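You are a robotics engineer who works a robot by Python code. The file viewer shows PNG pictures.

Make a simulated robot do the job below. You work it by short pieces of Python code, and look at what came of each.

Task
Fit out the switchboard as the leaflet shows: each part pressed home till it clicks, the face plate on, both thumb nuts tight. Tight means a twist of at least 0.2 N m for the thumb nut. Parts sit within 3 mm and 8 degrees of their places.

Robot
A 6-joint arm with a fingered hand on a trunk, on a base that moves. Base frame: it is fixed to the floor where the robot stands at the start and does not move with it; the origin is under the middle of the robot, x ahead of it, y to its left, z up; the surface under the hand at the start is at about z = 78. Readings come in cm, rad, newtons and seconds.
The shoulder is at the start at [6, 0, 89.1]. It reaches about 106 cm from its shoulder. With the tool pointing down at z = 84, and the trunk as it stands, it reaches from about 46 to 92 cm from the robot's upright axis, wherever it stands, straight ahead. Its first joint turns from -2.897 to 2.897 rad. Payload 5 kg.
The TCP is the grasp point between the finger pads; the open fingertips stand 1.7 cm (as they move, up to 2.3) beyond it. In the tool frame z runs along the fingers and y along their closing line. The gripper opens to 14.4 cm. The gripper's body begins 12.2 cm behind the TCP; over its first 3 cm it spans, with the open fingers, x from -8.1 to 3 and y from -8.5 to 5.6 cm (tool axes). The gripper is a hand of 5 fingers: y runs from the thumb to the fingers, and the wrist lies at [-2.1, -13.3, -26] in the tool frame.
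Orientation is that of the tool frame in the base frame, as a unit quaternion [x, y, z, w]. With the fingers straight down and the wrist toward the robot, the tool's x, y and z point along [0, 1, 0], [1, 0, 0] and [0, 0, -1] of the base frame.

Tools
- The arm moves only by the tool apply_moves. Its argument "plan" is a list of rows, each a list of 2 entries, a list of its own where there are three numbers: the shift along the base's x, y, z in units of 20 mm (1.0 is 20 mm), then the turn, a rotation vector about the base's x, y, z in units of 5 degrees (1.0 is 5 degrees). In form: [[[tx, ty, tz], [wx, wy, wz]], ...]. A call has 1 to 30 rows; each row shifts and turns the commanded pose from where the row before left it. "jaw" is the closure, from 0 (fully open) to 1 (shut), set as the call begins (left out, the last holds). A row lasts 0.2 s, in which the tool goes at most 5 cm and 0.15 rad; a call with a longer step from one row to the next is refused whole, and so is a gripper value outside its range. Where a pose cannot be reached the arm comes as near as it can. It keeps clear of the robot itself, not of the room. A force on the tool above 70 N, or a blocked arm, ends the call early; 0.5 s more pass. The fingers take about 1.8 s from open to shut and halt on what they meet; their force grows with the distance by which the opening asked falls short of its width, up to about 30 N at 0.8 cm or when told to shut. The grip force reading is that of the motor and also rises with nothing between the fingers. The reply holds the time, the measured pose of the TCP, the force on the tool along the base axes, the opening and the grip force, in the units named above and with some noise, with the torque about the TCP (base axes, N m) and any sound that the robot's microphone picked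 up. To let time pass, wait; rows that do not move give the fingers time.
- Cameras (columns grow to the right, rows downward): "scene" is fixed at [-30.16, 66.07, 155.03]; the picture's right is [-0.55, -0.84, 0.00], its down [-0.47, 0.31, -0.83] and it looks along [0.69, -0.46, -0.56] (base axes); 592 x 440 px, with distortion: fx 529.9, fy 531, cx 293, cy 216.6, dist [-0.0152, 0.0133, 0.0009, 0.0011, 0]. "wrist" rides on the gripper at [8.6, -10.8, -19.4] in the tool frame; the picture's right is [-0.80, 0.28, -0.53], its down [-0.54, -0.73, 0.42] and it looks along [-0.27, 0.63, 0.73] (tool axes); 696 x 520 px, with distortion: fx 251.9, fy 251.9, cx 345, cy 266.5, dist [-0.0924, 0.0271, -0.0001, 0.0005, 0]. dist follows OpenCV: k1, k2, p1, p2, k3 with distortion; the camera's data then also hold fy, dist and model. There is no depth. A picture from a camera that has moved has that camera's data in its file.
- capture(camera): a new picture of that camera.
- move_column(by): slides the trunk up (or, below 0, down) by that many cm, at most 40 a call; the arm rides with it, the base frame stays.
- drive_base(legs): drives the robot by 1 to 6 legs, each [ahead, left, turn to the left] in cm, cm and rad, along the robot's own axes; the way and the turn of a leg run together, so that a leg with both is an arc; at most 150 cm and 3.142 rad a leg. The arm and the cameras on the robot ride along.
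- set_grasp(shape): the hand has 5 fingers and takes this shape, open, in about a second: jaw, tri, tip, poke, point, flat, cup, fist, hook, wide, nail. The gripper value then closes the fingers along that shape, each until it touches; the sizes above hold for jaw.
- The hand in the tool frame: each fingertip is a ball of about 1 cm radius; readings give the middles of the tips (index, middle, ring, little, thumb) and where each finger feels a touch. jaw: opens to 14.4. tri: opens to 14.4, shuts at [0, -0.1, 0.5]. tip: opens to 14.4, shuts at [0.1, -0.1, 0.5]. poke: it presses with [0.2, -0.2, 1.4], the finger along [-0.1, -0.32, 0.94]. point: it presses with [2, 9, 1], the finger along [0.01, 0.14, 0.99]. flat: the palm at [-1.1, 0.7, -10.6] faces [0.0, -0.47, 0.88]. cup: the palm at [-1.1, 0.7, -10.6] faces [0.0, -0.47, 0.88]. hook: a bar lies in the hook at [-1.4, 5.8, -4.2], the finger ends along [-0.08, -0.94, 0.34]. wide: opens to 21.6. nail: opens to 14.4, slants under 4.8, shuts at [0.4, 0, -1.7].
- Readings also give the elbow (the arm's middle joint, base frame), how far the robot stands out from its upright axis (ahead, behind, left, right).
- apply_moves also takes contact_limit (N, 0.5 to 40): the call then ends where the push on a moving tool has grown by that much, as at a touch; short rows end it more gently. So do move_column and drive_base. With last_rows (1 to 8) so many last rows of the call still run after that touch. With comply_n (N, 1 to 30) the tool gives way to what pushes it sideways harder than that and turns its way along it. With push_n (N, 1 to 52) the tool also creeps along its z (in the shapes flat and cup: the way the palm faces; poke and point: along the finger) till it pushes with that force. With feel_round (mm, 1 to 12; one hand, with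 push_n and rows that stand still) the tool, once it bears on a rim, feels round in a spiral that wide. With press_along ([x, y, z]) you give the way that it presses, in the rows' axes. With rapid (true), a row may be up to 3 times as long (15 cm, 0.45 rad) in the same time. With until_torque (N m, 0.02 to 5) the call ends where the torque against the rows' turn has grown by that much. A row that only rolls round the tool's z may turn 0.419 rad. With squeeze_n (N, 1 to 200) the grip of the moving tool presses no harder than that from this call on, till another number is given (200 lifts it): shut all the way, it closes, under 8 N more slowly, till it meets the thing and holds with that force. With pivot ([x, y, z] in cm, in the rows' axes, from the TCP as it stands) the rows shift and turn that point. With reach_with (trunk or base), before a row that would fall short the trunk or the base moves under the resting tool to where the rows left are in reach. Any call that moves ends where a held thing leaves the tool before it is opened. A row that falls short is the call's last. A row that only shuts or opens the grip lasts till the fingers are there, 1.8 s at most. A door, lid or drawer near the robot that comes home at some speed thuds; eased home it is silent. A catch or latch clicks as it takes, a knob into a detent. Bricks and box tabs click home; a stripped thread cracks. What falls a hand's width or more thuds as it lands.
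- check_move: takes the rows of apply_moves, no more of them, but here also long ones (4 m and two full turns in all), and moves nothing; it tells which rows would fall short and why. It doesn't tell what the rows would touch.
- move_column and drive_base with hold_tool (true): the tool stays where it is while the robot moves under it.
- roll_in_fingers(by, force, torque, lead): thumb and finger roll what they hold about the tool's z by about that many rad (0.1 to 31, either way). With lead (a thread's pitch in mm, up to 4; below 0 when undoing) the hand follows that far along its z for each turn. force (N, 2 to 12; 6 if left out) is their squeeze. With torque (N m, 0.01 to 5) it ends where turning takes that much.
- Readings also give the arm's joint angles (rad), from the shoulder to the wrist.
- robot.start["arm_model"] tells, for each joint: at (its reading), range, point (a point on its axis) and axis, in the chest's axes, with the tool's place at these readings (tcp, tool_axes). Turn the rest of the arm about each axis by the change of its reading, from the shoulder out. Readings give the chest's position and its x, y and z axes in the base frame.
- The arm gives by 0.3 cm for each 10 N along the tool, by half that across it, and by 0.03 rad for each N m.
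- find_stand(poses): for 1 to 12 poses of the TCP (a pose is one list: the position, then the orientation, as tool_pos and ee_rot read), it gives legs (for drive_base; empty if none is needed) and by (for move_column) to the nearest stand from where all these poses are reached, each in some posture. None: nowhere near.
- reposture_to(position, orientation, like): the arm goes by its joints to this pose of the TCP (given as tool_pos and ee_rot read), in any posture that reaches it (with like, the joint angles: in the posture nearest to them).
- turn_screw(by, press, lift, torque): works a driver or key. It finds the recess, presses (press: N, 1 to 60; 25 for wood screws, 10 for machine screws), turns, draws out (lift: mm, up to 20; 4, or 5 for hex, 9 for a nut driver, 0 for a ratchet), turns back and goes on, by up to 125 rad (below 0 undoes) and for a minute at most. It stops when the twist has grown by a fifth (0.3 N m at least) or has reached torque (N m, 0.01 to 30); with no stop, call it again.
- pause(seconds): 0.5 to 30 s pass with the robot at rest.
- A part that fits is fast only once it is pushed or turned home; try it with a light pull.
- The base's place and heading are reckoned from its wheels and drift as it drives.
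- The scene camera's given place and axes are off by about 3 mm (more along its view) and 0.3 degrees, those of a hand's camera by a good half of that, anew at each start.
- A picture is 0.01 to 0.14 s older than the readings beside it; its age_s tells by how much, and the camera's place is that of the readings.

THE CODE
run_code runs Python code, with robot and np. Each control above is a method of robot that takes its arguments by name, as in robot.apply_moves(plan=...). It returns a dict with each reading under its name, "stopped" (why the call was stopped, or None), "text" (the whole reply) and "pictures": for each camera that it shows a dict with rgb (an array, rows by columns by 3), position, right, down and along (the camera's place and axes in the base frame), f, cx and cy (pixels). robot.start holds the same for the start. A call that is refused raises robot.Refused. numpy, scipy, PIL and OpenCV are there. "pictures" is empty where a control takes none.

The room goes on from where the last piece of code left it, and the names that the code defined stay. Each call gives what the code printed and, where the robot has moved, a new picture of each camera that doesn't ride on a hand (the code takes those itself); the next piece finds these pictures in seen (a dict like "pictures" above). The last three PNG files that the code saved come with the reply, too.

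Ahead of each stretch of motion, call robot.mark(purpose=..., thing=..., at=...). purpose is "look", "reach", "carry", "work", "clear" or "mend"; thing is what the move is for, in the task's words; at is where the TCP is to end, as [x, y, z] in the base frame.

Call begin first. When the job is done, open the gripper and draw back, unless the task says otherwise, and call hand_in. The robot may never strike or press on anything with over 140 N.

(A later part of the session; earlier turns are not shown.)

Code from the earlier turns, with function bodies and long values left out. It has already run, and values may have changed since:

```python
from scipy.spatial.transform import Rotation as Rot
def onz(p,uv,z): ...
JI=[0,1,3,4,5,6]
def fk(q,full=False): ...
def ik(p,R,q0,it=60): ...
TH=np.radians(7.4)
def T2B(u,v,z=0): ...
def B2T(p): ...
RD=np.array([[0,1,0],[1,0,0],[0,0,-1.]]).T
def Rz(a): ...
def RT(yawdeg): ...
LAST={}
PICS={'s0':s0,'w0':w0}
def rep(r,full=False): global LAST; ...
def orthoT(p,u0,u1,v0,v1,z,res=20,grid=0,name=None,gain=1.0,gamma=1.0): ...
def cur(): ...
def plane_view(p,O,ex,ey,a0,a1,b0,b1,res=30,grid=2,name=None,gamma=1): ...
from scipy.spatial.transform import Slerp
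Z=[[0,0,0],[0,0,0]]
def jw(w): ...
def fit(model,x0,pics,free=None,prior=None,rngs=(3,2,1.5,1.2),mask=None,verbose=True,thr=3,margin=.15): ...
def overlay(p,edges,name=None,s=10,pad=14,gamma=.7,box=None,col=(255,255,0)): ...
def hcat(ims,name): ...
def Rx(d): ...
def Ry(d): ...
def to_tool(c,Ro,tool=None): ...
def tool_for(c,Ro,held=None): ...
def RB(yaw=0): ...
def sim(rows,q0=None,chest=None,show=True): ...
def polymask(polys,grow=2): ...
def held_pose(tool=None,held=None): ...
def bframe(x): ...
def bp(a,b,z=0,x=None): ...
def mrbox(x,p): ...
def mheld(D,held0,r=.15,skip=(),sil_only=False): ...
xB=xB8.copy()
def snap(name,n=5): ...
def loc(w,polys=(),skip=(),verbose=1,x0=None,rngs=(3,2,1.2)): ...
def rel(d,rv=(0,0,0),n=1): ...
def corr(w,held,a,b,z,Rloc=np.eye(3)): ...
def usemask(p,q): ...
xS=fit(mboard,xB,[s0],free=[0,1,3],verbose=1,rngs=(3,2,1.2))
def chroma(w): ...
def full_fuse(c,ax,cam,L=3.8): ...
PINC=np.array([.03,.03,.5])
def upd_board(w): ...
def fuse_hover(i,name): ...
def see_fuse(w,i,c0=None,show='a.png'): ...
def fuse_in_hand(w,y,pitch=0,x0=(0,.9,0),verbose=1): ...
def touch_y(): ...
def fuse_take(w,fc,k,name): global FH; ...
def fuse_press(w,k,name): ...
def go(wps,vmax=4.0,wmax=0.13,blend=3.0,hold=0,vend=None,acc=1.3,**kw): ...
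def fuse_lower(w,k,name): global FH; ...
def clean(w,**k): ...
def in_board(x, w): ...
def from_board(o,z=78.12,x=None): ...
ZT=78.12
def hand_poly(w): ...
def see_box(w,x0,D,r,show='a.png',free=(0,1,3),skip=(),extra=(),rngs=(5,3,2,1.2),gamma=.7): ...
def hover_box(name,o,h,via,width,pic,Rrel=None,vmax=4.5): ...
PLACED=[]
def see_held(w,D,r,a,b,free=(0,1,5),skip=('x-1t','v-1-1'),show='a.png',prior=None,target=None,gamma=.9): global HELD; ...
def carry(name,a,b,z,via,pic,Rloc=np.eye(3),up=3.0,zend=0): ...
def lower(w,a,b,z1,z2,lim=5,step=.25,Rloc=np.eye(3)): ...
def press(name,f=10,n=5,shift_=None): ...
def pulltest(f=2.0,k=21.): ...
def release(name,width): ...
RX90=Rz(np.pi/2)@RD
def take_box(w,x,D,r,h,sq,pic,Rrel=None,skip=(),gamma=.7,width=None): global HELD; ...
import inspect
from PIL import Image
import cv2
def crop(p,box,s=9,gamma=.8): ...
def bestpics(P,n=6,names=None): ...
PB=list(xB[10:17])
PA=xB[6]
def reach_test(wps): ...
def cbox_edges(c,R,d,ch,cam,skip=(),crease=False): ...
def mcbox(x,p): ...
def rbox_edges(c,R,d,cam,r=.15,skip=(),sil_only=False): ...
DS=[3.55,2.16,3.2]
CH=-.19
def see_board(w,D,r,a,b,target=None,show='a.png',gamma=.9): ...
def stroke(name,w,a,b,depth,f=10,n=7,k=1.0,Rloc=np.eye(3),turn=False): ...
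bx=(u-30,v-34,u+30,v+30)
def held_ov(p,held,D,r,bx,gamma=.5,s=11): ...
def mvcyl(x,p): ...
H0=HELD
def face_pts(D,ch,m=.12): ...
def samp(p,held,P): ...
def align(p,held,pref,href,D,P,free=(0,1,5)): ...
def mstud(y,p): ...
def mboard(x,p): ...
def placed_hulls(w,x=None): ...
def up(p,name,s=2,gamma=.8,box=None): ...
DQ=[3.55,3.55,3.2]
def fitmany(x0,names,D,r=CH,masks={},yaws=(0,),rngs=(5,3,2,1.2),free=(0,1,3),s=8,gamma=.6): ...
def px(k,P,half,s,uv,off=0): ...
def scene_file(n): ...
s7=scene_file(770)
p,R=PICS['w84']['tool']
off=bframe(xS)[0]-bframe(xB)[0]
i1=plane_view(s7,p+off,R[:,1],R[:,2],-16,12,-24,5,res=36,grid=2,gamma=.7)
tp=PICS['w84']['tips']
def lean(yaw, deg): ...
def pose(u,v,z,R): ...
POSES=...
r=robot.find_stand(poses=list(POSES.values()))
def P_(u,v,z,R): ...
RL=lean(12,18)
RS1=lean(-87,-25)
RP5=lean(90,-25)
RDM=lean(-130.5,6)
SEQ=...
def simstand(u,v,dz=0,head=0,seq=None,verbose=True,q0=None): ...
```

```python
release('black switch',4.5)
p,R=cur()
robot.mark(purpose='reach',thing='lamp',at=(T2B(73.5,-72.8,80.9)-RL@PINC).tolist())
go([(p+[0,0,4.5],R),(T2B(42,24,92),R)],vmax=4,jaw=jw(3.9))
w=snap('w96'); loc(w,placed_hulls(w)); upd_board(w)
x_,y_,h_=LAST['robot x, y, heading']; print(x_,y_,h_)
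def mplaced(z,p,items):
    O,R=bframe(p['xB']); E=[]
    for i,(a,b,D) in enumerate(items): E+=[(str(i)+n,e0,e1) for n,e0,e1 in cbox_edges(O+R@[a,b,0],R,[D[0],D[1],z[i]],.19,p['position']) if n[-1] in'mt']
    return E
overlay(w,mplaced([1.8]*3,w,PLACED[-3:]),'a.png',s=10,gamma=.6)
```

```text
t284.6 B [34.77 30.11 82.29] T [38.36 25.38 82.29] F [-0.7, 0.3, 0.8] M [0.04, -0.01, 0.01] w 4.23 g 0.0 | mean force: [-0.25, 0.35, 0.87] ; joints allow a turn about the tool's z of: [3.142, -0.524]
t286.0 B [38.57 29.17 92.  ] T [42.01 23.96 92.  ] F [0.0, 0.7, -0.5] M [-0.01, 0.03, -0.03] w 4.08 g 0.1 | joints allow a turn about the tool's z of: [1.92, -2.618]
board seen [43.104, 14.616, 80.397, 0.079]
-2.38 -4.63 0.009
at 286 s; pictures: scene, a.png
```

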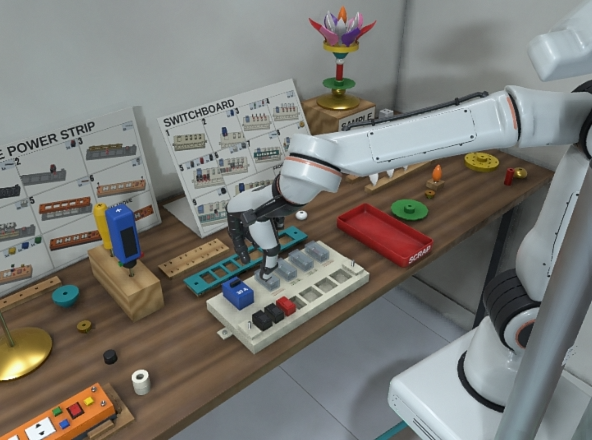

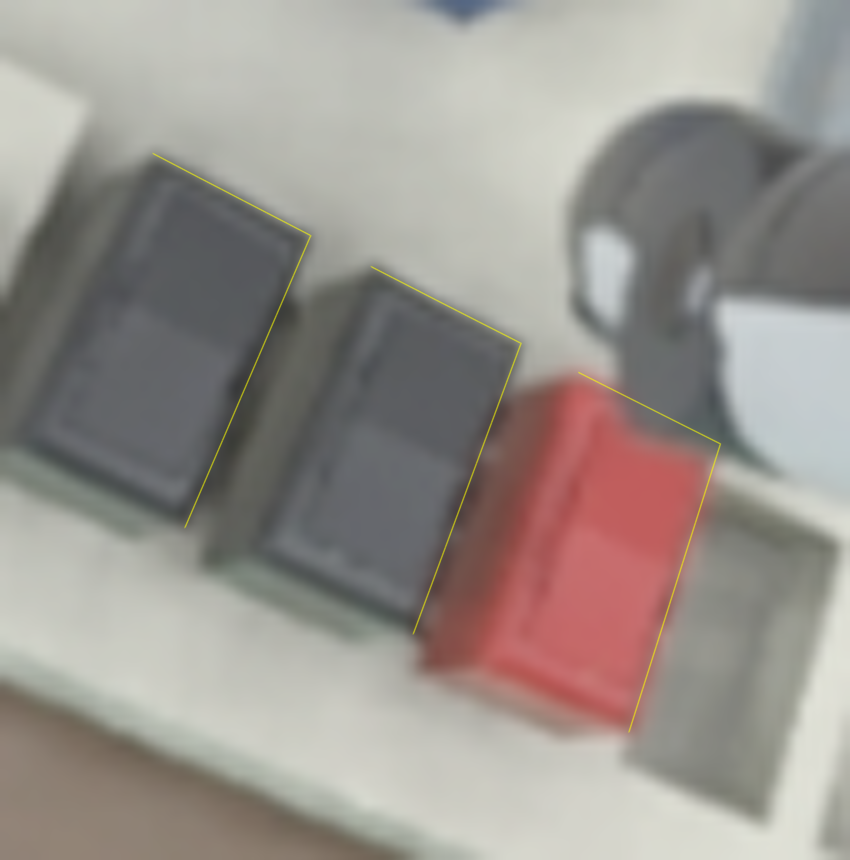

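```python
rep(robot.drive_base(legs=[[15.1,-30.3,0]]))
print(LAST['robot x, y, heading'])
w=snap('w97'); loc(w,placed_hulls(w),rngs=(7,5,3,2,1.2)); 
overlay(w,mboard(w['xB'],w),'a.png',s=2,gamma=1)
```

```text
t288.2 B [54.34 -1.08 91.87] T [53.75 -8.07 91.87] F [-0.4, -0.2, -0.2] M [-0.03, 0.0, 0.0] w 4.08 g 0.0 | 
[13.54, -35.33, 0.008]
board seen [43.564, 14.065, 80.344, -0.113]
at 288 s; pictures: scene, a.png
```

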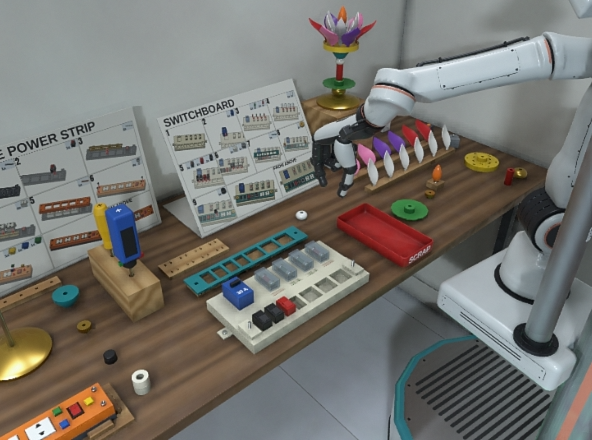

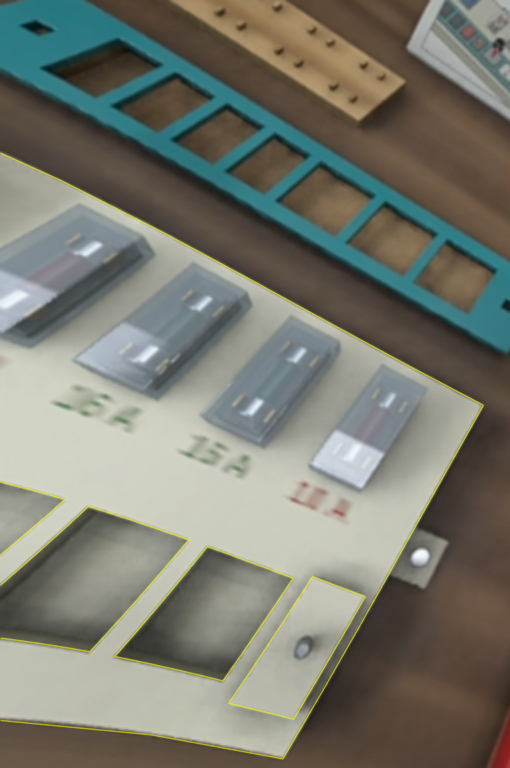

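```python
xB_M=xB.copy(); xB[:4]=w['xB'][:4]
pt,Rt=P_(73.6,-73.1,85.4,RL)
go([P_(63,-25,94,lean(5,6)),P_(68,-52,95,lean(10,16)),P_(73.3,-72,92,RL),(pt,Rt)],vmax=4.5,wmax=.12,blend=4,vend=1.0,contact_limit=None) if False else None
go([P_(63,-25,94,lean(5,6)),P_(68,-52,95,lean(10,16)),P_(73.3,-72,92,RL),(pt,Rt)],vmax=4.5,wmax=.12,blend=4,vend=1.0)
w=snap('w98'); up(w,'b.png')
q=clean(w); q['mask']=polymask(hand_poly(w),1)
x=fit(mrbox,np.r_[73.6,-73.2,ZT,-78,DS,CH],[q],free=(0,1,3),mask=usemask,rngs=(6,4,2,1.2),verbose=2)
overlay(w,mrbox(x,q),'a.png',s=9,pad=30,gamma=.55)
```

```text
t293.2 B [ 82.44 -63.21  85.9 ] T [ 73.61 -73.3   85.9 ] F [-0.1, 0.2, -0.7] M [0.01, 0.04, -0.03] w 4.08 g 0.0 | joints allow a turn about the tool's z of: [0.349, -1.222]
fit [73.285, -73.269, 78.12, -77.776, 3.55, 2.16, 3.2, -0.19] rms 0.32 med 0.18 n 72
{(0, 'y-1b'): (-0.17, 16), (0, 'x+1m'): (0.08, 11), (0, 'v+1-1'): (-0.41, 9), (0, 'y+1m'): (-0.19, 15), (0, 'x-1b'): (-0.04, 11), (0, 'v-1+1'): (-0.05, 10)}
at 293 s; pictures: scene, b.png, a.png
```

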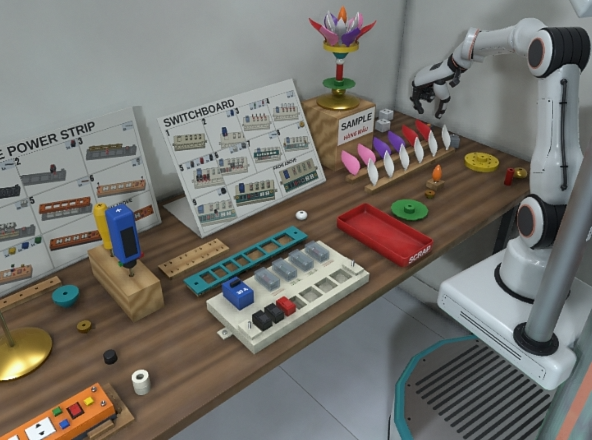

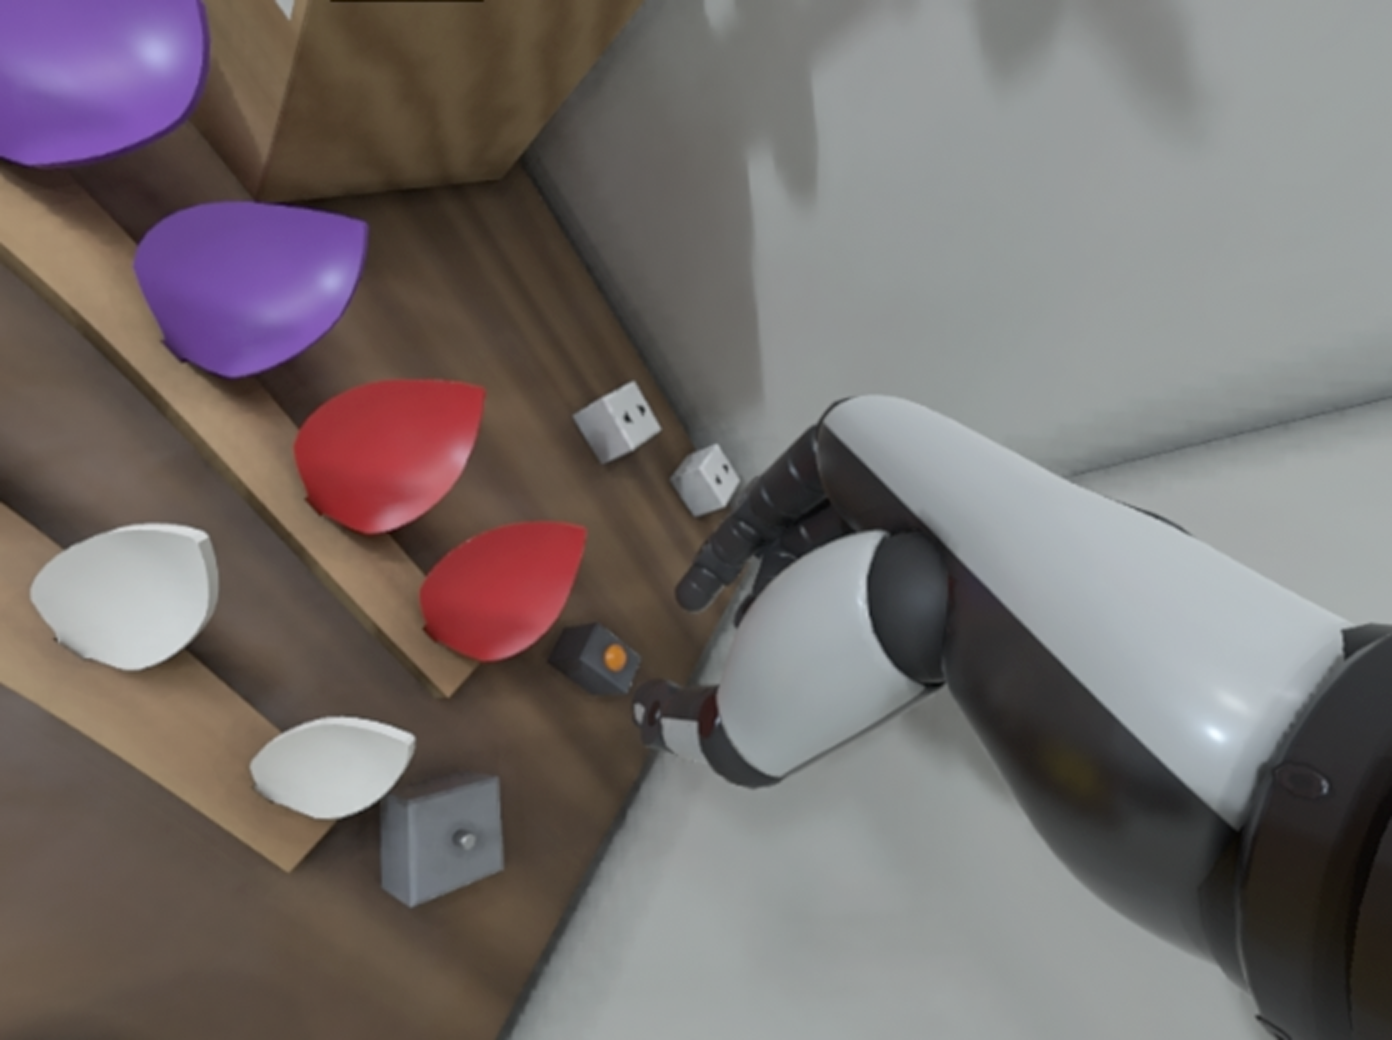

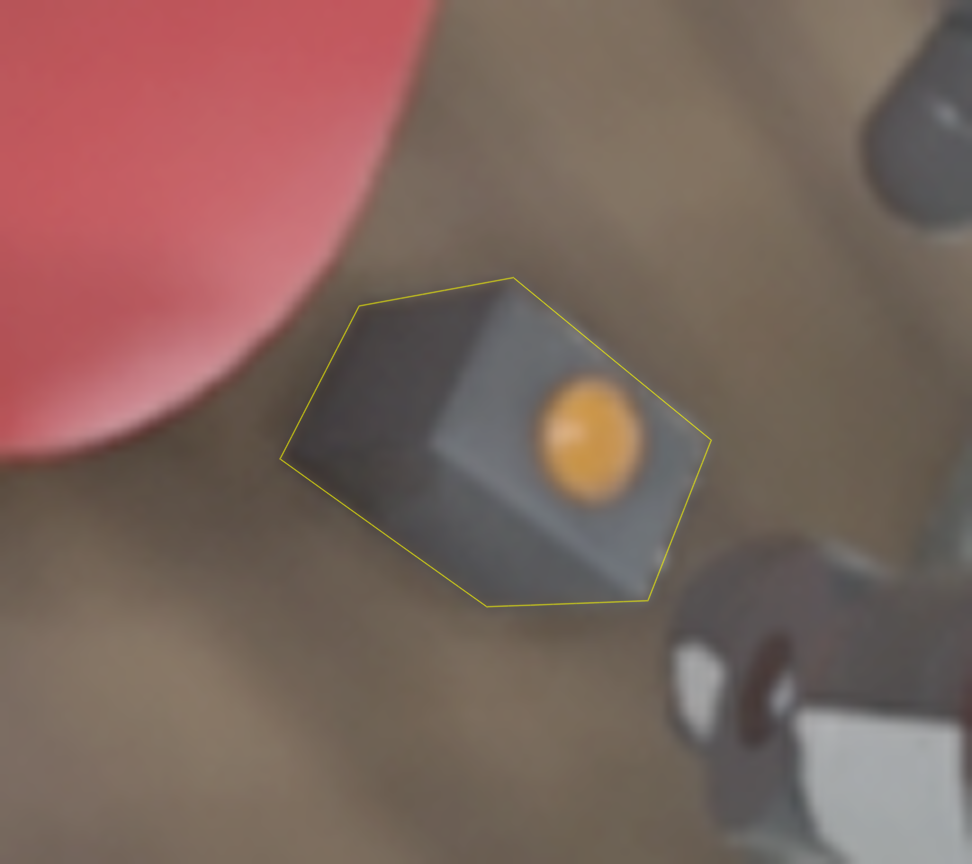

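```python
xl=x.copy()
for uv in[(510,1036),(580,905),(655,760),(725,615)]: print('right wall',B2T(onz(w,np.array(uv)/2,ZT)[0]))
for uv in[(530,160),(600,275),(690,425)]: print('back wall',B2T(onz(w,np.array(uv)/2,ZT)[0]))
FAR={}
ims=[]
for nm,x0 in dict(dim=[62.9,-71.8,ZT,-40.5],so1=[90.6,-71.8,ZT,3],so2=[85.8,-64.4,ZT,-5]).items():
    FAR[nm]=fit(mrbox,np.r_[x0,DQ,CH],[q],free=(0,1,3),mask=usemask,rngs=(6,4,2,1.2),verbose=1); ims.append(overlay(w,mrbox(FAR[nm],q),s=8,pad=10,gamma=.7))
hcat(ims,'b.png')
Rrel=RX90@Ry(-18); print(np.degrees(Rot.from_matrix(RB(xl[3])@Rrel@RL.T).as_rotvec()))
```

```text
right wall [ 58.76 -81.61  78.12]
right wall [ 64.3  -81.7   78.12]
right wall [ 72.85 -81.65  78.12]
right wall [ 85.44 -81.22  78.12]
back wall [ 95.18 -46.12  78.12]
back wall [ 95.08 -55.18  78.12]
back wall [ 94.86 -68.55  78.12]
fit [62.86, -72.15, 78.12, -41.733, 3.55, 3.55, 3.2, -0.19] rms 0.36 med 0.18 n 117
fit [90.502, -71.948, 78.12, 3.586, 3.55, 3.55, 3.2, -0.19] rms 0.20 med 0.08 n 57
fit [85.612, -64.385, 78.12, -5.329, 3.55, 3.55, 3.2, -0.19] rms 0.27 med 0.21 n 70
[0.   0.   0.22]
at 293 s; pictures: b.png
```

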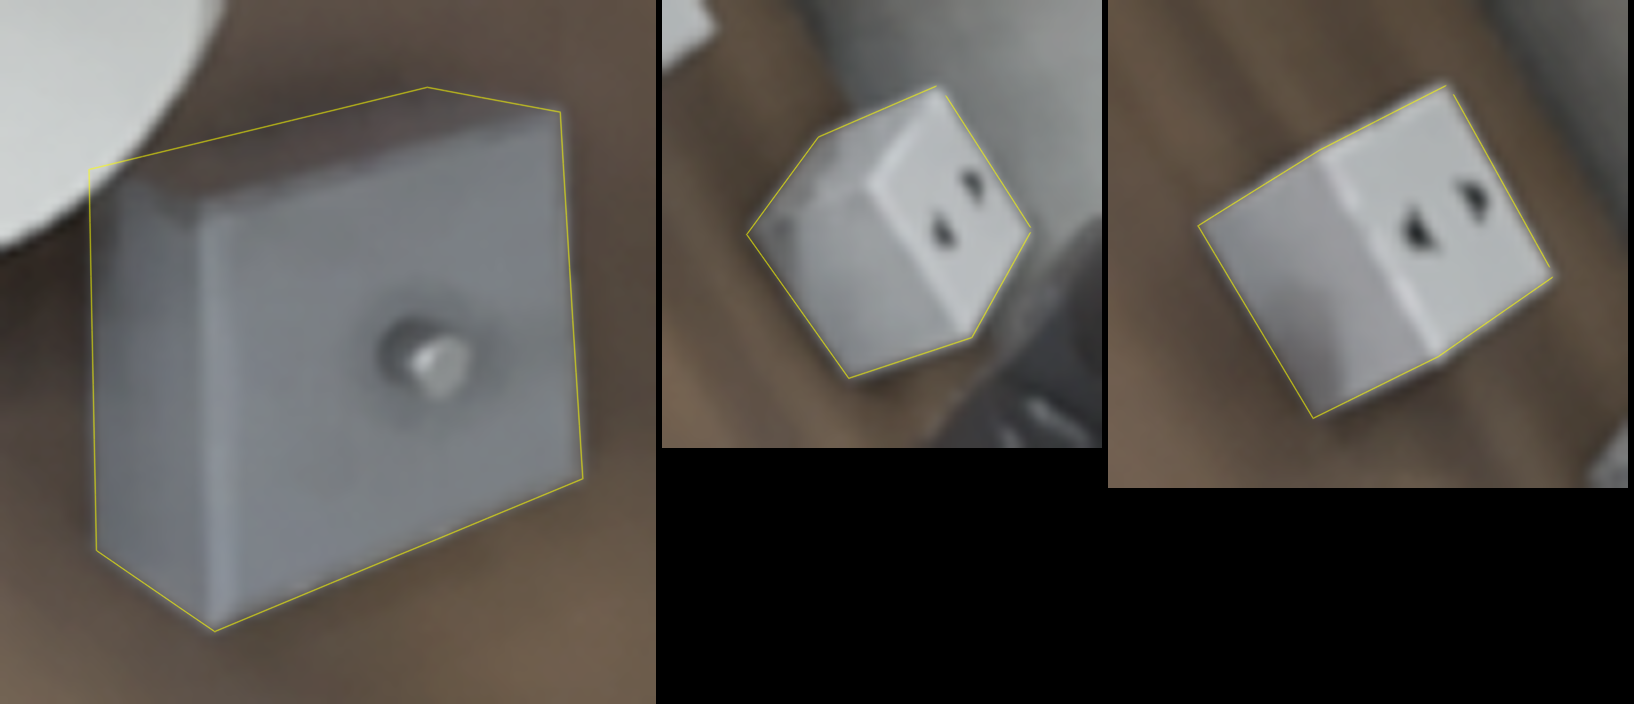

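```python
RrelL=RX90@Ry(-18)
w,x=take_box(w,xl,DS,CH,2.55,12,'w99',Rrel=RrelL,width=3.4,gamma=.55)
```

```text
t295.5 B [ 82.08 -63.16  81.27] T [ 73.26 -73.21  81.27] F [0.0, -0.2, -0.4] M [0.01, -0.02, 0.02] w 3.44 g 0.0 | joints allow a turn about the tool's z of: [0.349, -1.396]
t297.0 B [ 82.07 -63.16  81.3 ] T [ 73.25 -73.2   81.3 ] F [0.3, 0.2, -0.1] M [-0.02, 0.02, 0.0] w 1.72 g 12.1 | mean force: [0.11, -0.09, 0.19] ; touch: [[0.12, 1.22, 0.47], -, -, -, [0.03, -1.07, 0.38]] ; joints allow a turn about the tool's z of: [0.349, -1.396]
fit [73.564, -73.269, 78.12, -81.039, 3.55, 2.16, 3.2, -0.19] rms 0.42 med 0.18 n 45
{(0, 'y-1b'): (0.21, 12), (0, 'y+1m'): (-0.06, 15), (0, 'x-1b'): (0.4, 7), (0, 'v-1+1'): (0.06, 11)}
in tool [0.79 0.17 3.21] yaw err [-18.12   8.92  92.41]
HELD [0.79 0.17 3.21] touch y 0.18499999999999994
at 297 s; pictures: scene, a.png
```

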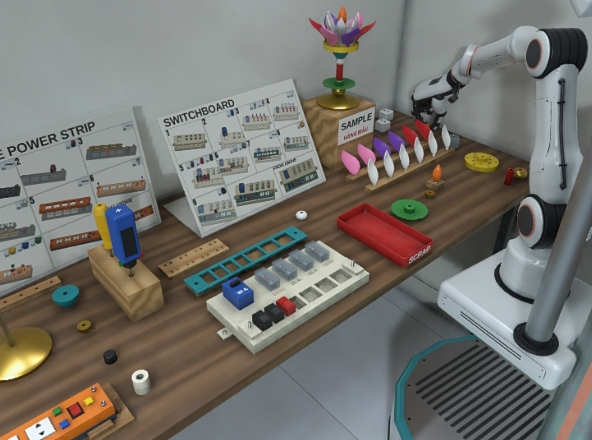

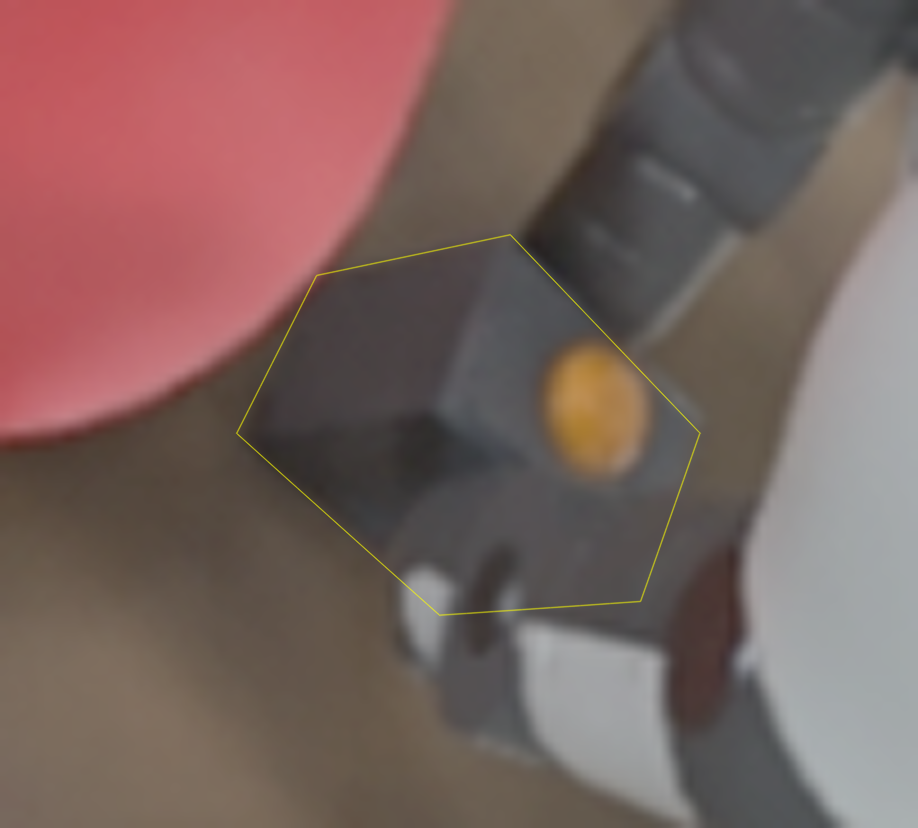

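```python
orthoT(PICS['w97'],54,76,-30,0,ZT,res=24,grid=2,name='b.png')
p,R=cur(); zt=w['tool'][0][2]
HELD=to_tool(T2B(x[0],x[1],ZT),RB(-78.5),w['tool'])
Rs=lean(45,18); ps=T2B(64.5,-16,0)-Rs@PINC; ps[2]=zt
robot.mark(purpose='carry',thing='lamp',at=ps.tolist())
go([(p+[0,0,11.5],R),P_(68,-48,94,lean(20,18)),(ps+[0,0,12],Rs),(ps+[0,0,.5],Rs)],vmax=4.6,wmax=.13,blend=3.5,vend=1.0)
rep(robot.apply_moves(plan=rel([0,0,-.75],n=3),contact_limit=2))
w=snap('w100')
c,Ro=held_pose(w['tool']); print(B2T(c)); 
overlay(w,mheld(DS,HELD,CH)(np.zeros(6),w),'a.png',s=9,pad=25,gamma=.55)
```

```text
t302.3 B [65.92 -7.43 81.95] T [ 64.41 -15.86  81.95] F [0.5, -0.1, -0.2] M [0.05, -0.03, 0.01] w 1.67 g 12.0 | touch: [[0.16, 1.27, 0.5], -, -, -, [0.11, -0.9, 0.46]] ; joints allow a turn about the tool's z of: [0.0, 0.0]
t303.6 B [65.86 -7.38 81.32] T [ 64.36 -15.8   81.32] F [-0.3, -0.1, 0.7] M [-0.01, 0.02, -0.02] w 1.67 g 11.6 | touch: [[0.05, 1.29, 0.52], -, -, -, [0.02, -0.97, 0.43]] ; joints allow a turn about the tool's z of: [0.0, 0.0] ; stopped in row 3: the force on the tool changed by as much as was asked; the commanded pose now lies on the row's line, as far along as the tool got
[ 64.74 -15.89  78.12]
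at 304 s; pictures: scene, b.png, a.png
```

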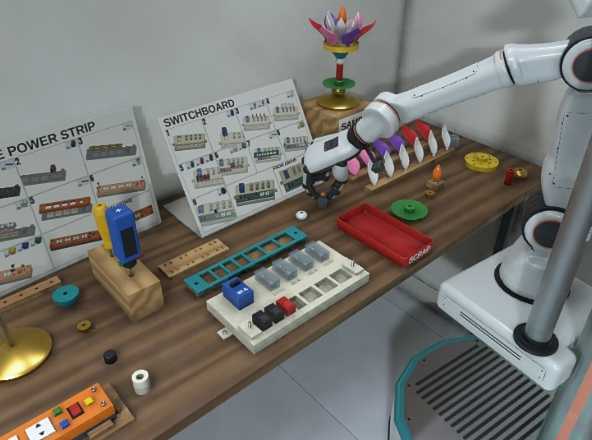

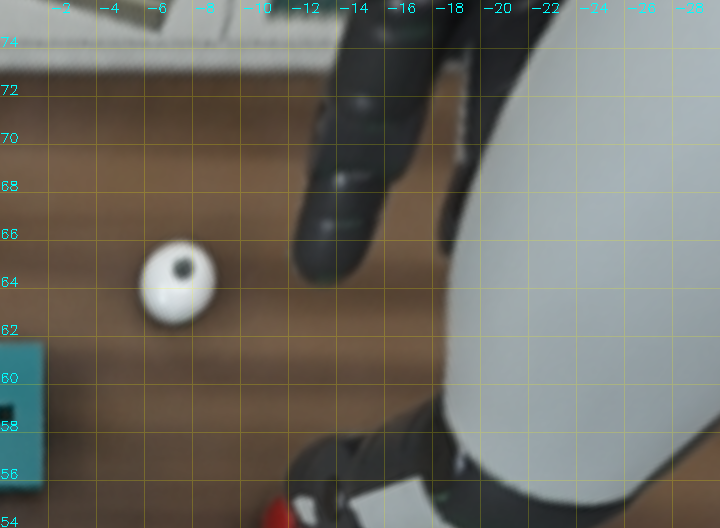

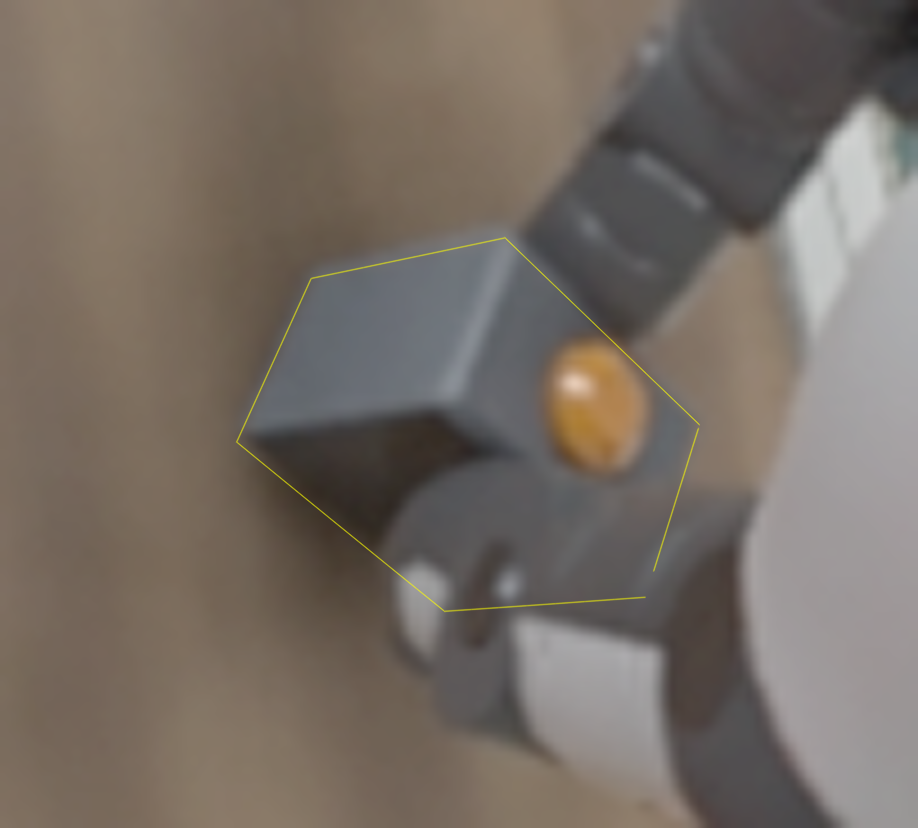

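```python
print(LAST['joint angles'])
c,Ro=held_pose(w['tool']); yaw=np.degrees(np.arctan2(Ro[1,0],Ro[0,0])-TH); print(yaw)
x0=np.r_[B2T(c)[:2],ZT,yaw]
Rt=RB(yaw)@RD; pt=T2B(x0[0],x0[1],ZT+3.6)-Rt@PINC
robot.mark(purpose='reach',thing='lamp',at=(pt-[0,0,.8]).tolist())
rep(robot.apply_moves(plan=[Z],jaw=jw(5.6),squeeze_n=200))
go([(pt,Rt)],vmax=3,wmax=.145,acc=1.2)
w=snap('w101')
x=see_box(w,x0,DS,CH,gamma=.55)
```

```text
[-0.56, -0.045, 0.0, 2.157, -0.187, 0.374, -0.469]
-45.91104018679283
t305.3 B [65.87 -7.38 81.32] T [ 64.37 -15.8   81.32] F [0.1, 0.3, 0.6] M [0.0, 0.02, 0.0] w 5.42 g 0.0 | mean force: [0.04, -0.07, 0.08] ; joints allow a turn about the tool's z of: [0.0, 0.0]
t308.4 B [66.19 -7.47 82.18] T [ 64.68 -15.93  82.18] F [0.0, -0.3, 0.1] M [-0.01, -0.01, -0.01] w 5.42 g 0.1 | joints allow a turn about the tool's z of: [2.618, -1.047]
fit [64.722, -15.905, 78.12, -46.303, 3.55, 2.16, 3.2, -0.19] rms 0.44 med 0.28 n 64
{(0, 'y-1m'): (-0.31, 19), (0, 'x+1m'): (0.59, 11), (0, 'y+1b'): (-0.14, 18), (0, 'v+1+1'): (0.36, 9), (0, 'x-1b'): (0.2, 7)}
in tool [-0.05 -0.04  3.95] yaw err [-0.19 -0.27  0.66]
at 308 s; pictures: scene, a.png
```

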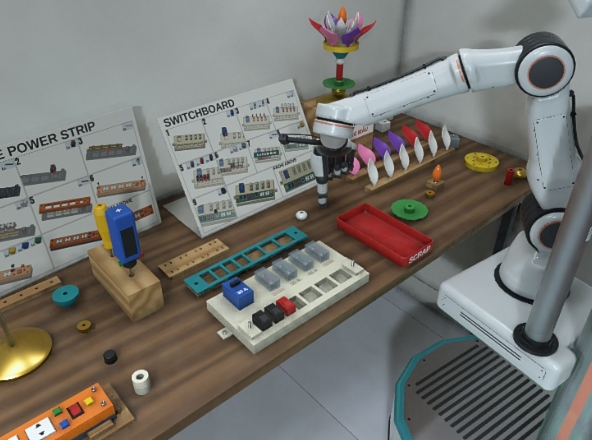

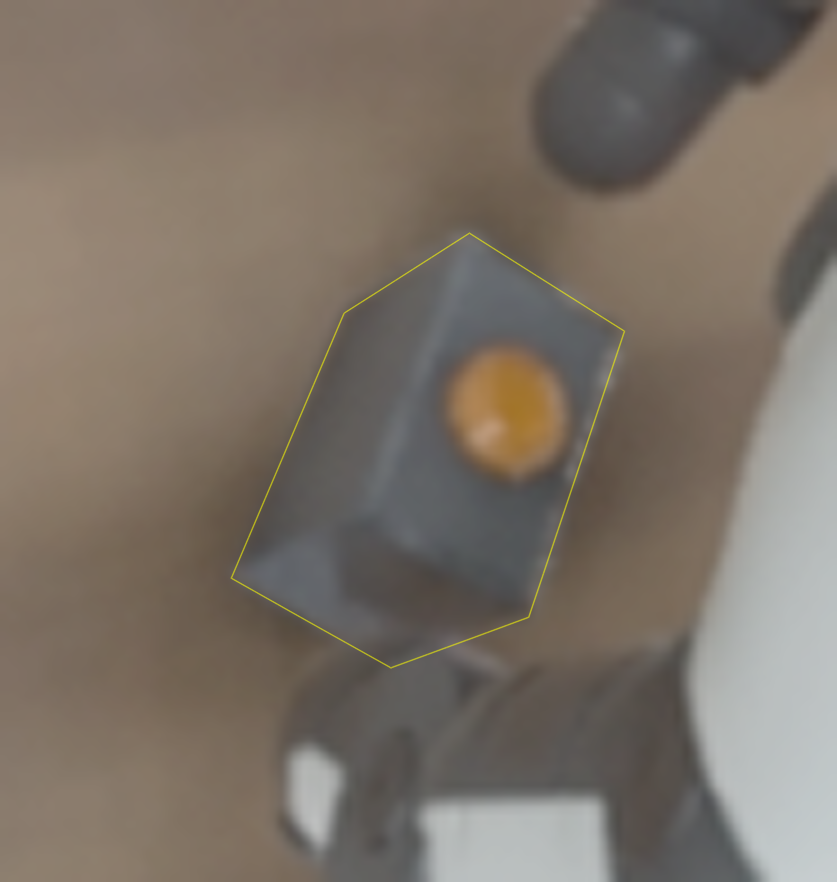

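```python
w,x=take_box(w,x,DS,CH,2.8,14,'w102',gamma=.55)
Image.open('a.png').save('b.png')
assert LAST['width']>2.9 and LAST['grip_force']>10
p,R=cur()
w=carry('lamp',PA,PB[3],.9,[(p+[0,0,7],R),(T2B(52,5,90),RT(-18))],'w103',up=4.0,zend=-1.4)
H0=HELD
see_held(w,DS,CH,PA,PB[3],skip=(),target=(3.66,2.26,0),gamma=.6,prior={5:(0,1.5)})
print(H0[0],np.degrees(Rot.from_matrix(RD@H0[1]).as_rotvec()),HELD[0],np.degrees(Rot.from_matrix(RD@HELD[1]).as_rotvec()))
hcat([crop(PICS['w102'],bx,11,.5),crop(w,bx,11,.5),crop(PICS['w94'],bx,11,.5)],'c.png')
```

```text
t309.3 B [66.1  -7.43 81.54] T [ 64.59 -15.88  81.54] F [-0.2, 0.6, 0.6] M [0.02, 0.01, 0.02] w 5.42 g 0.3 | joints allow a turn about the tool's z of: [2.618, -1.047]
t311.0 B [66.09 -7.44 81.52] T [ 64.58 -15.89  81.52] F [-0.7, -0.3, 0.2] M [0.01, -0.04, 0.0] w 2.82 g 14.6 | mean force: [0.1, -0.16, 0.06] ; touch: [[0.0, 1.7, 0.67], -, -, -, [-0.01, -1.88, 0.45]] ; joints allow a turn about the tool's z of: [2.618, -1.047]
fit [64.544, -15.916, 78.12, -45.089, 3.55, 2.16, 3.2, -0.19] rms 0.40 med 0.33 n 51
{(0, 'y-1m'): (0.34, 11), (0, 'x+1m'): (0.36, 11), (0, 'y+1b'): (0.37, 18), (0, 'v+1+1'): (0.11, 8), (0, 'x-1b'): (0.31, 3)}
in tool [-0.04  0.05  3.52] yaw err [-0.    0.24 -1.02]
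HELD [-0.04  0.05  3.52] touch y 0.02000000000000003
Traceback (most recent call last):
  File "code158", line 4, in <module>
    assert LAST['width']>2.9 and LAST['grip_force']>10
           ^^^^^^^^^^^^^^^^^^^^^^^^^^^^^^^^^^^^^^^^^^^
AssertionError
at 311 s; pictures: scene, a.png, b.png
```

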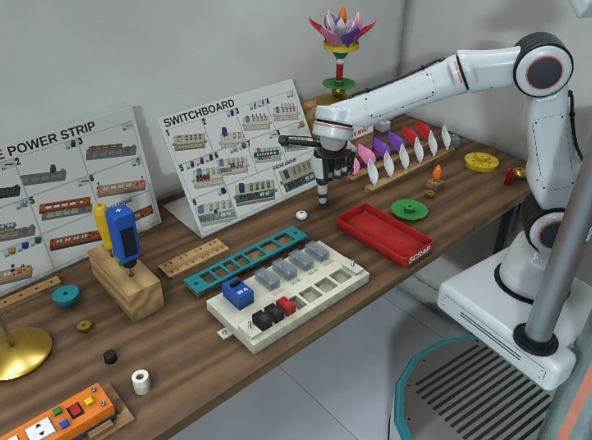

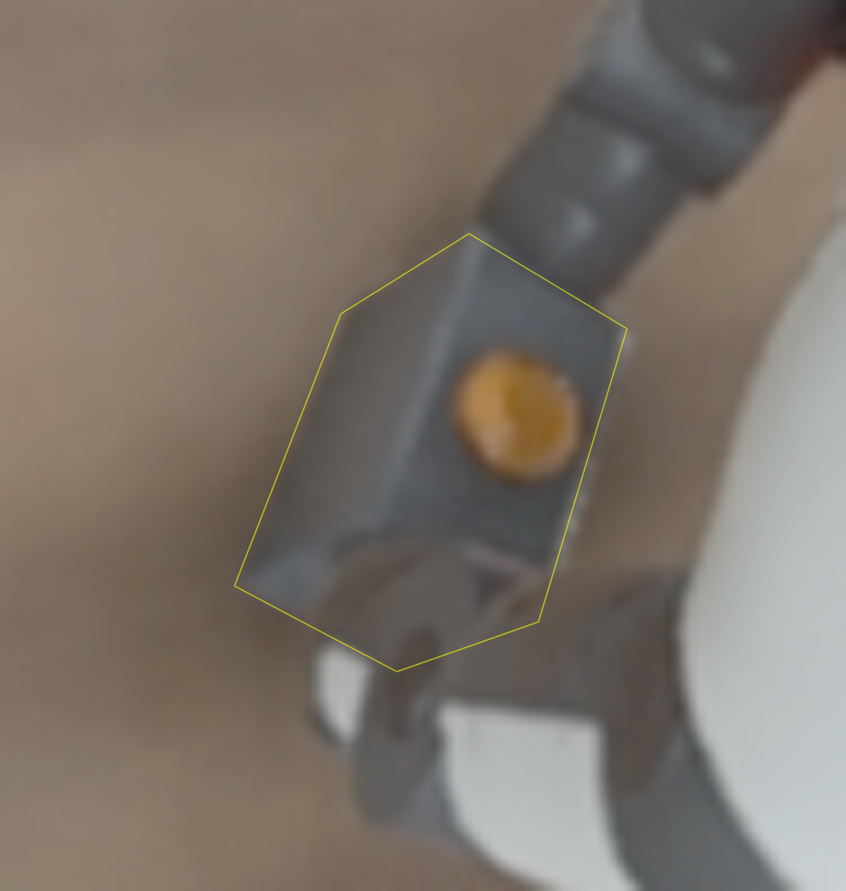

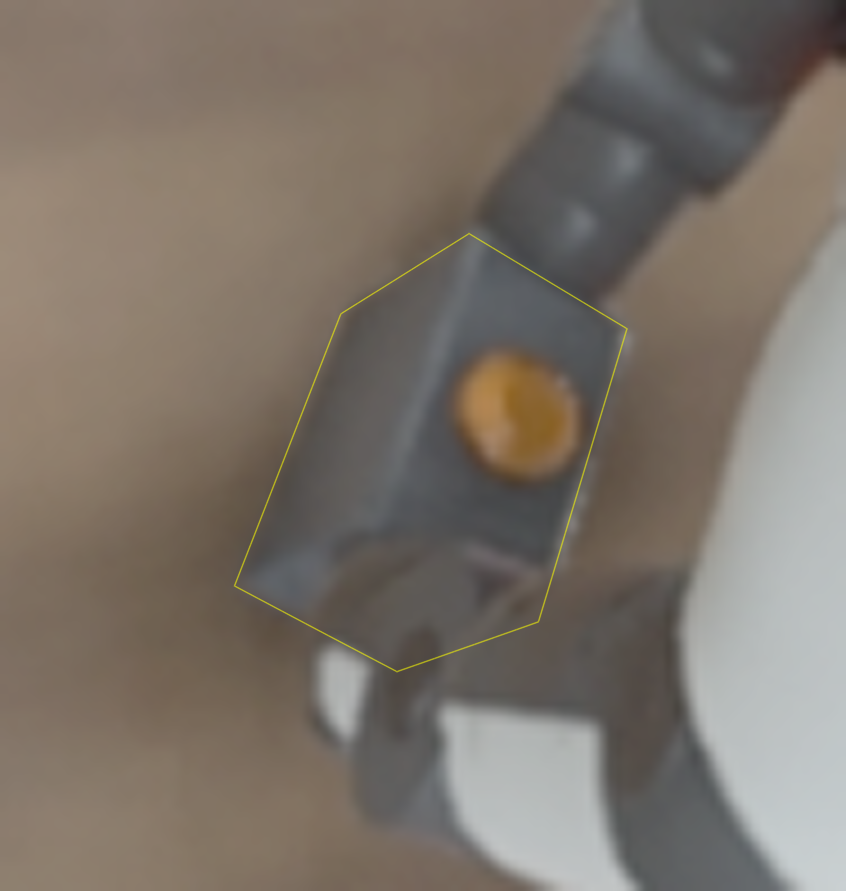

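```python
HELD=(np.array([-.02,.03,3.46]),HELD[1])
pt,Rt=tool_for(bp(PA,PB[3],.9),bframe(xB)[1])
robot.mark(purpose='carry',thing='lamp',at=(pt-[0,0,2.3]).tolist())
rep(robot.apply_moves(plan=rel([0,0,1.2],n=2)))
assert LAST['stopped'] is None and LAST['width']>2.6 and LAST['grip_force']>10
p,R=cur()
w=carry('lamp',PA,PB[3],.9,[(p+[0,0,6],R),(T2B(52,5,90),RT(-18))],'w103',up=4.0,zend=-1.4)
H0=HELD
see_held(w,DS,CH,PA,PB[3],skip=(),target=(3.66,2.26,0),gamma=.6,prior={5:(0,1.5)})
print(H0[0],np.degrees(Rot.from_matrix(RD@H0[1]).as_rotvec()),HELD[0],np.degrees(Rot.from_matrix(RD@HELD[1]).as_rotvec()))
hcat([crop(PICS['w102'],bx,11,.5),crop(w,bx,11,.5),crop(PICS['w94'],bx,11,.5)],'c.png')
```

```text
t311.8 B [66.18 -7.56 82.8 ] T [ 64.66 -16.02  82.8 ] F [0.4, -0.3, 0.3] M [-0.01, 0.0, -0.01] w 2.84 g 14.4 | touch: [[0.04, 1.66, 0.6], -, -, -, [0.01, -1.96, 0.39]] ; joints allow a turn about the tool's z of: [2.618, -1.047]
t315.4 B [36.48 21.06 84.71] T [38.89 16.19 84.71] F [0.2, 0.4, -0.8] M [0.02, -0.02, -0.02] w 2.84 g 13.9 | touch: [[0.05, 1.84, 0.67], -, -, -, [0.06, -1.79, 0.42]] ; joints allow a turn about the tool's z of: [1.396, -1.047]
board seen [43.747, 13.849, 80.317, -0.174]
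fit [-0.016, 0.033, 0.0, 0.0, 0.0, -0.176] rms 0.25 med 0.14 n 51
{(0, 'y-1m'): (-0.15, 12), (0, 'x+1m'): (0.02, 11), (0, 'y+1b'): (-0.07, 19), (0, 'v+1+1'): (0.01, 9)}
part-target [-0.27  0.3   0.91] rot [ 0.14  0.12 -0.26]
touch y 0.14 cam y 0.0
[-0.02  0.03  3.46] [ 0.15 -0.19  1.02] [0.01 0.01 3.46] [ 0.15 -0.19  0.85]
at 315 s; pictures: scene, a.png, c.png
```

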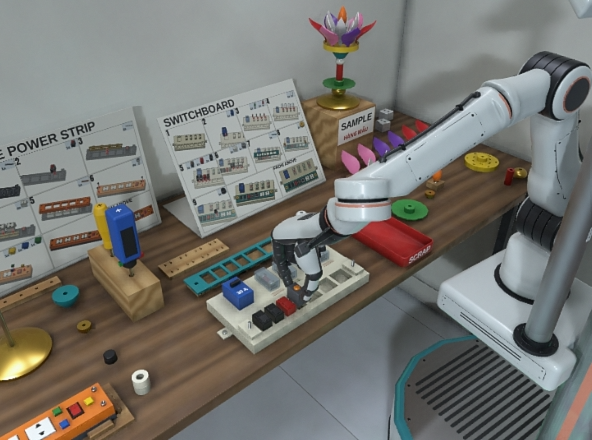

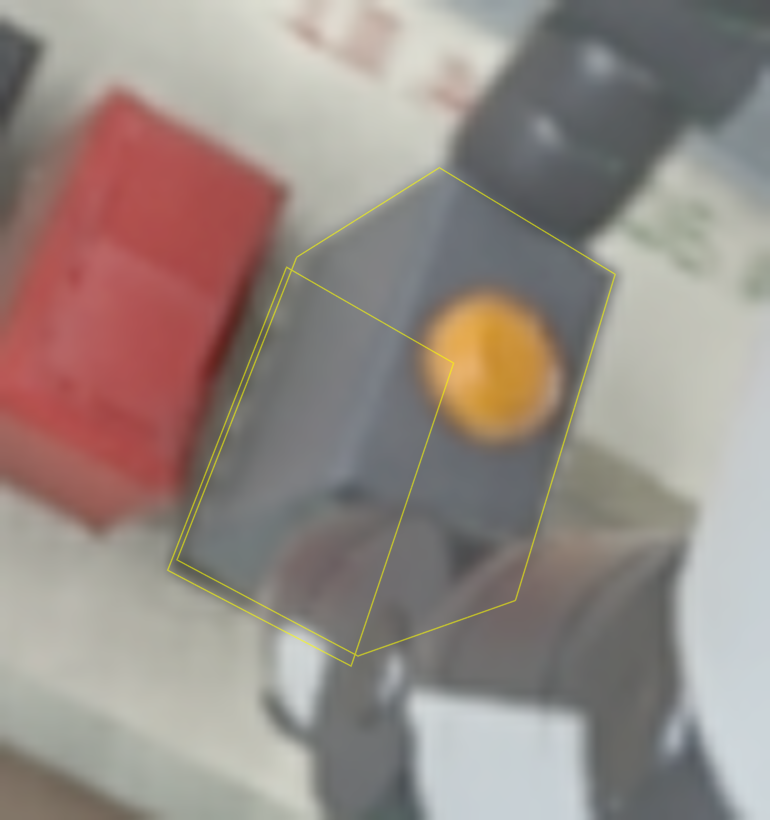

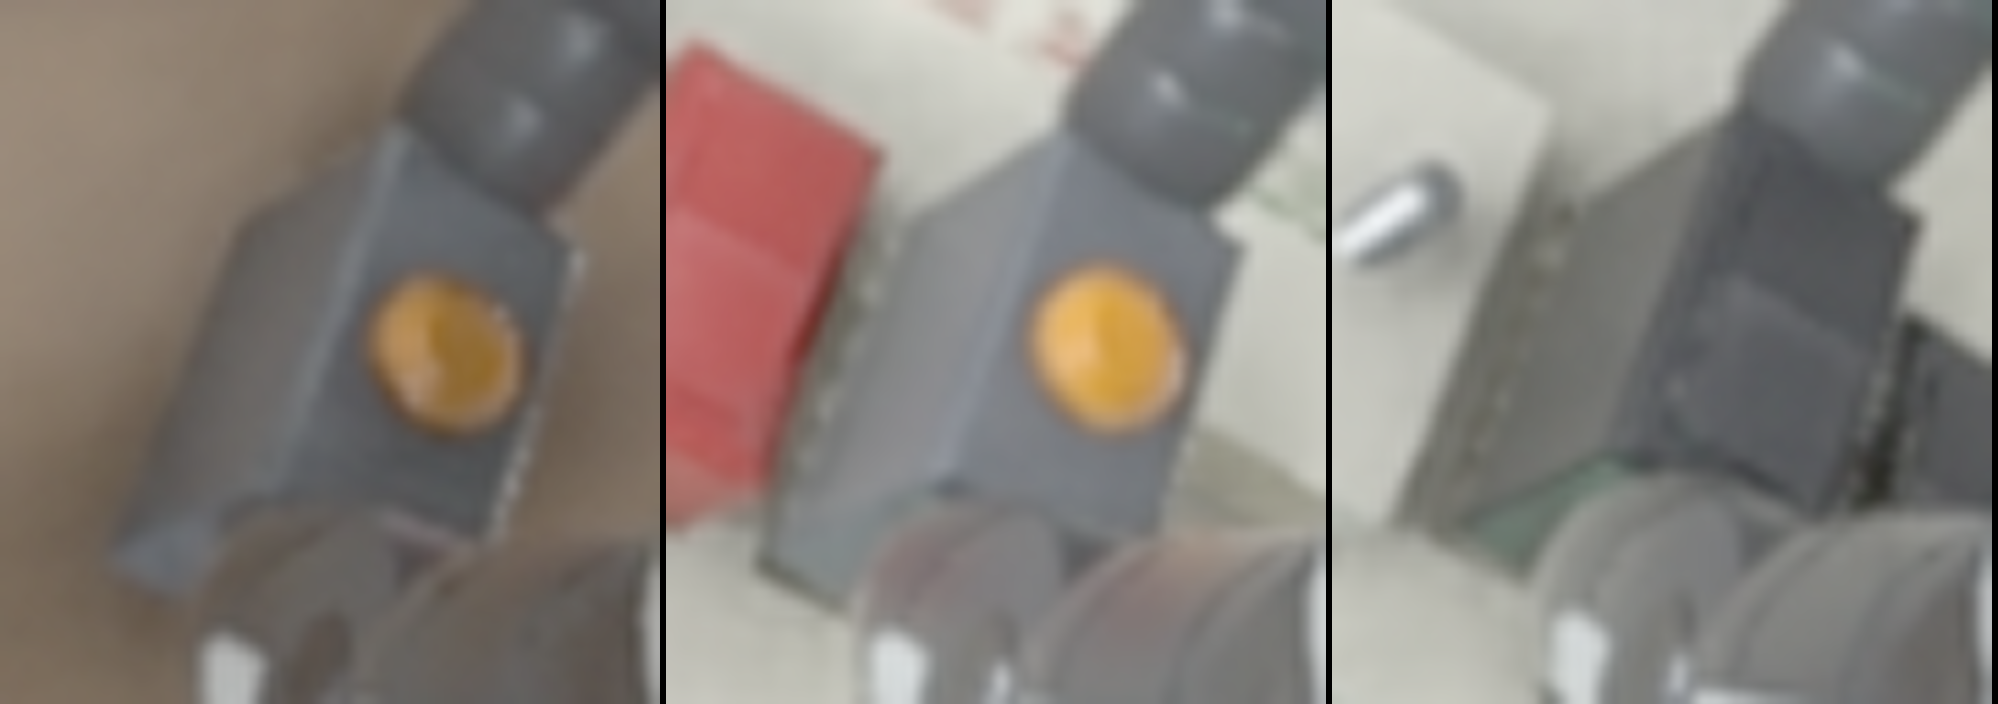

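```python
HELD=(np.array([.01,.04,3.46]),HELD[1])
d,rv=corr(w,HELD,PA,PB[3]-.03,.22); print(d,rv)
rep(robot.apply_moves(plan=rel(d*[1,1,.5],rv,1)+rel(d*[0,0,.5],n=1),contact_limit=4))
w=snap('w104')
dd,rr=see_board(w,DS,CH,PA,PB[3],target=(3.66,2.26,0),gamma=.6,show='b.png')
```

```text
[ 0.27 -0.28 -0.69] [-0.12 -0.14  0.26]
t316.1 B [36.71 20.85 84.  ] T [39.09 15.95 84.  ] F [-0.2, -0.2, -0.8] M [-0.02, 0.0, 0.01] w 2.84 g 14.0 | touch: [[-0.03, 1.88, 0.61], -, -, -, [0.04, -1.8, 0.38]] ; joints allow a turn about the tool's z of: [1.396, -1.047]
board seen [43.641, 13.921, 80.35, -0.103]
part-target [-0.   -0.05  0.2 ] rot [ 0.15  0.11 -0.27]
touch y 0.15
at 316 s; pictures: scene, b.png
```

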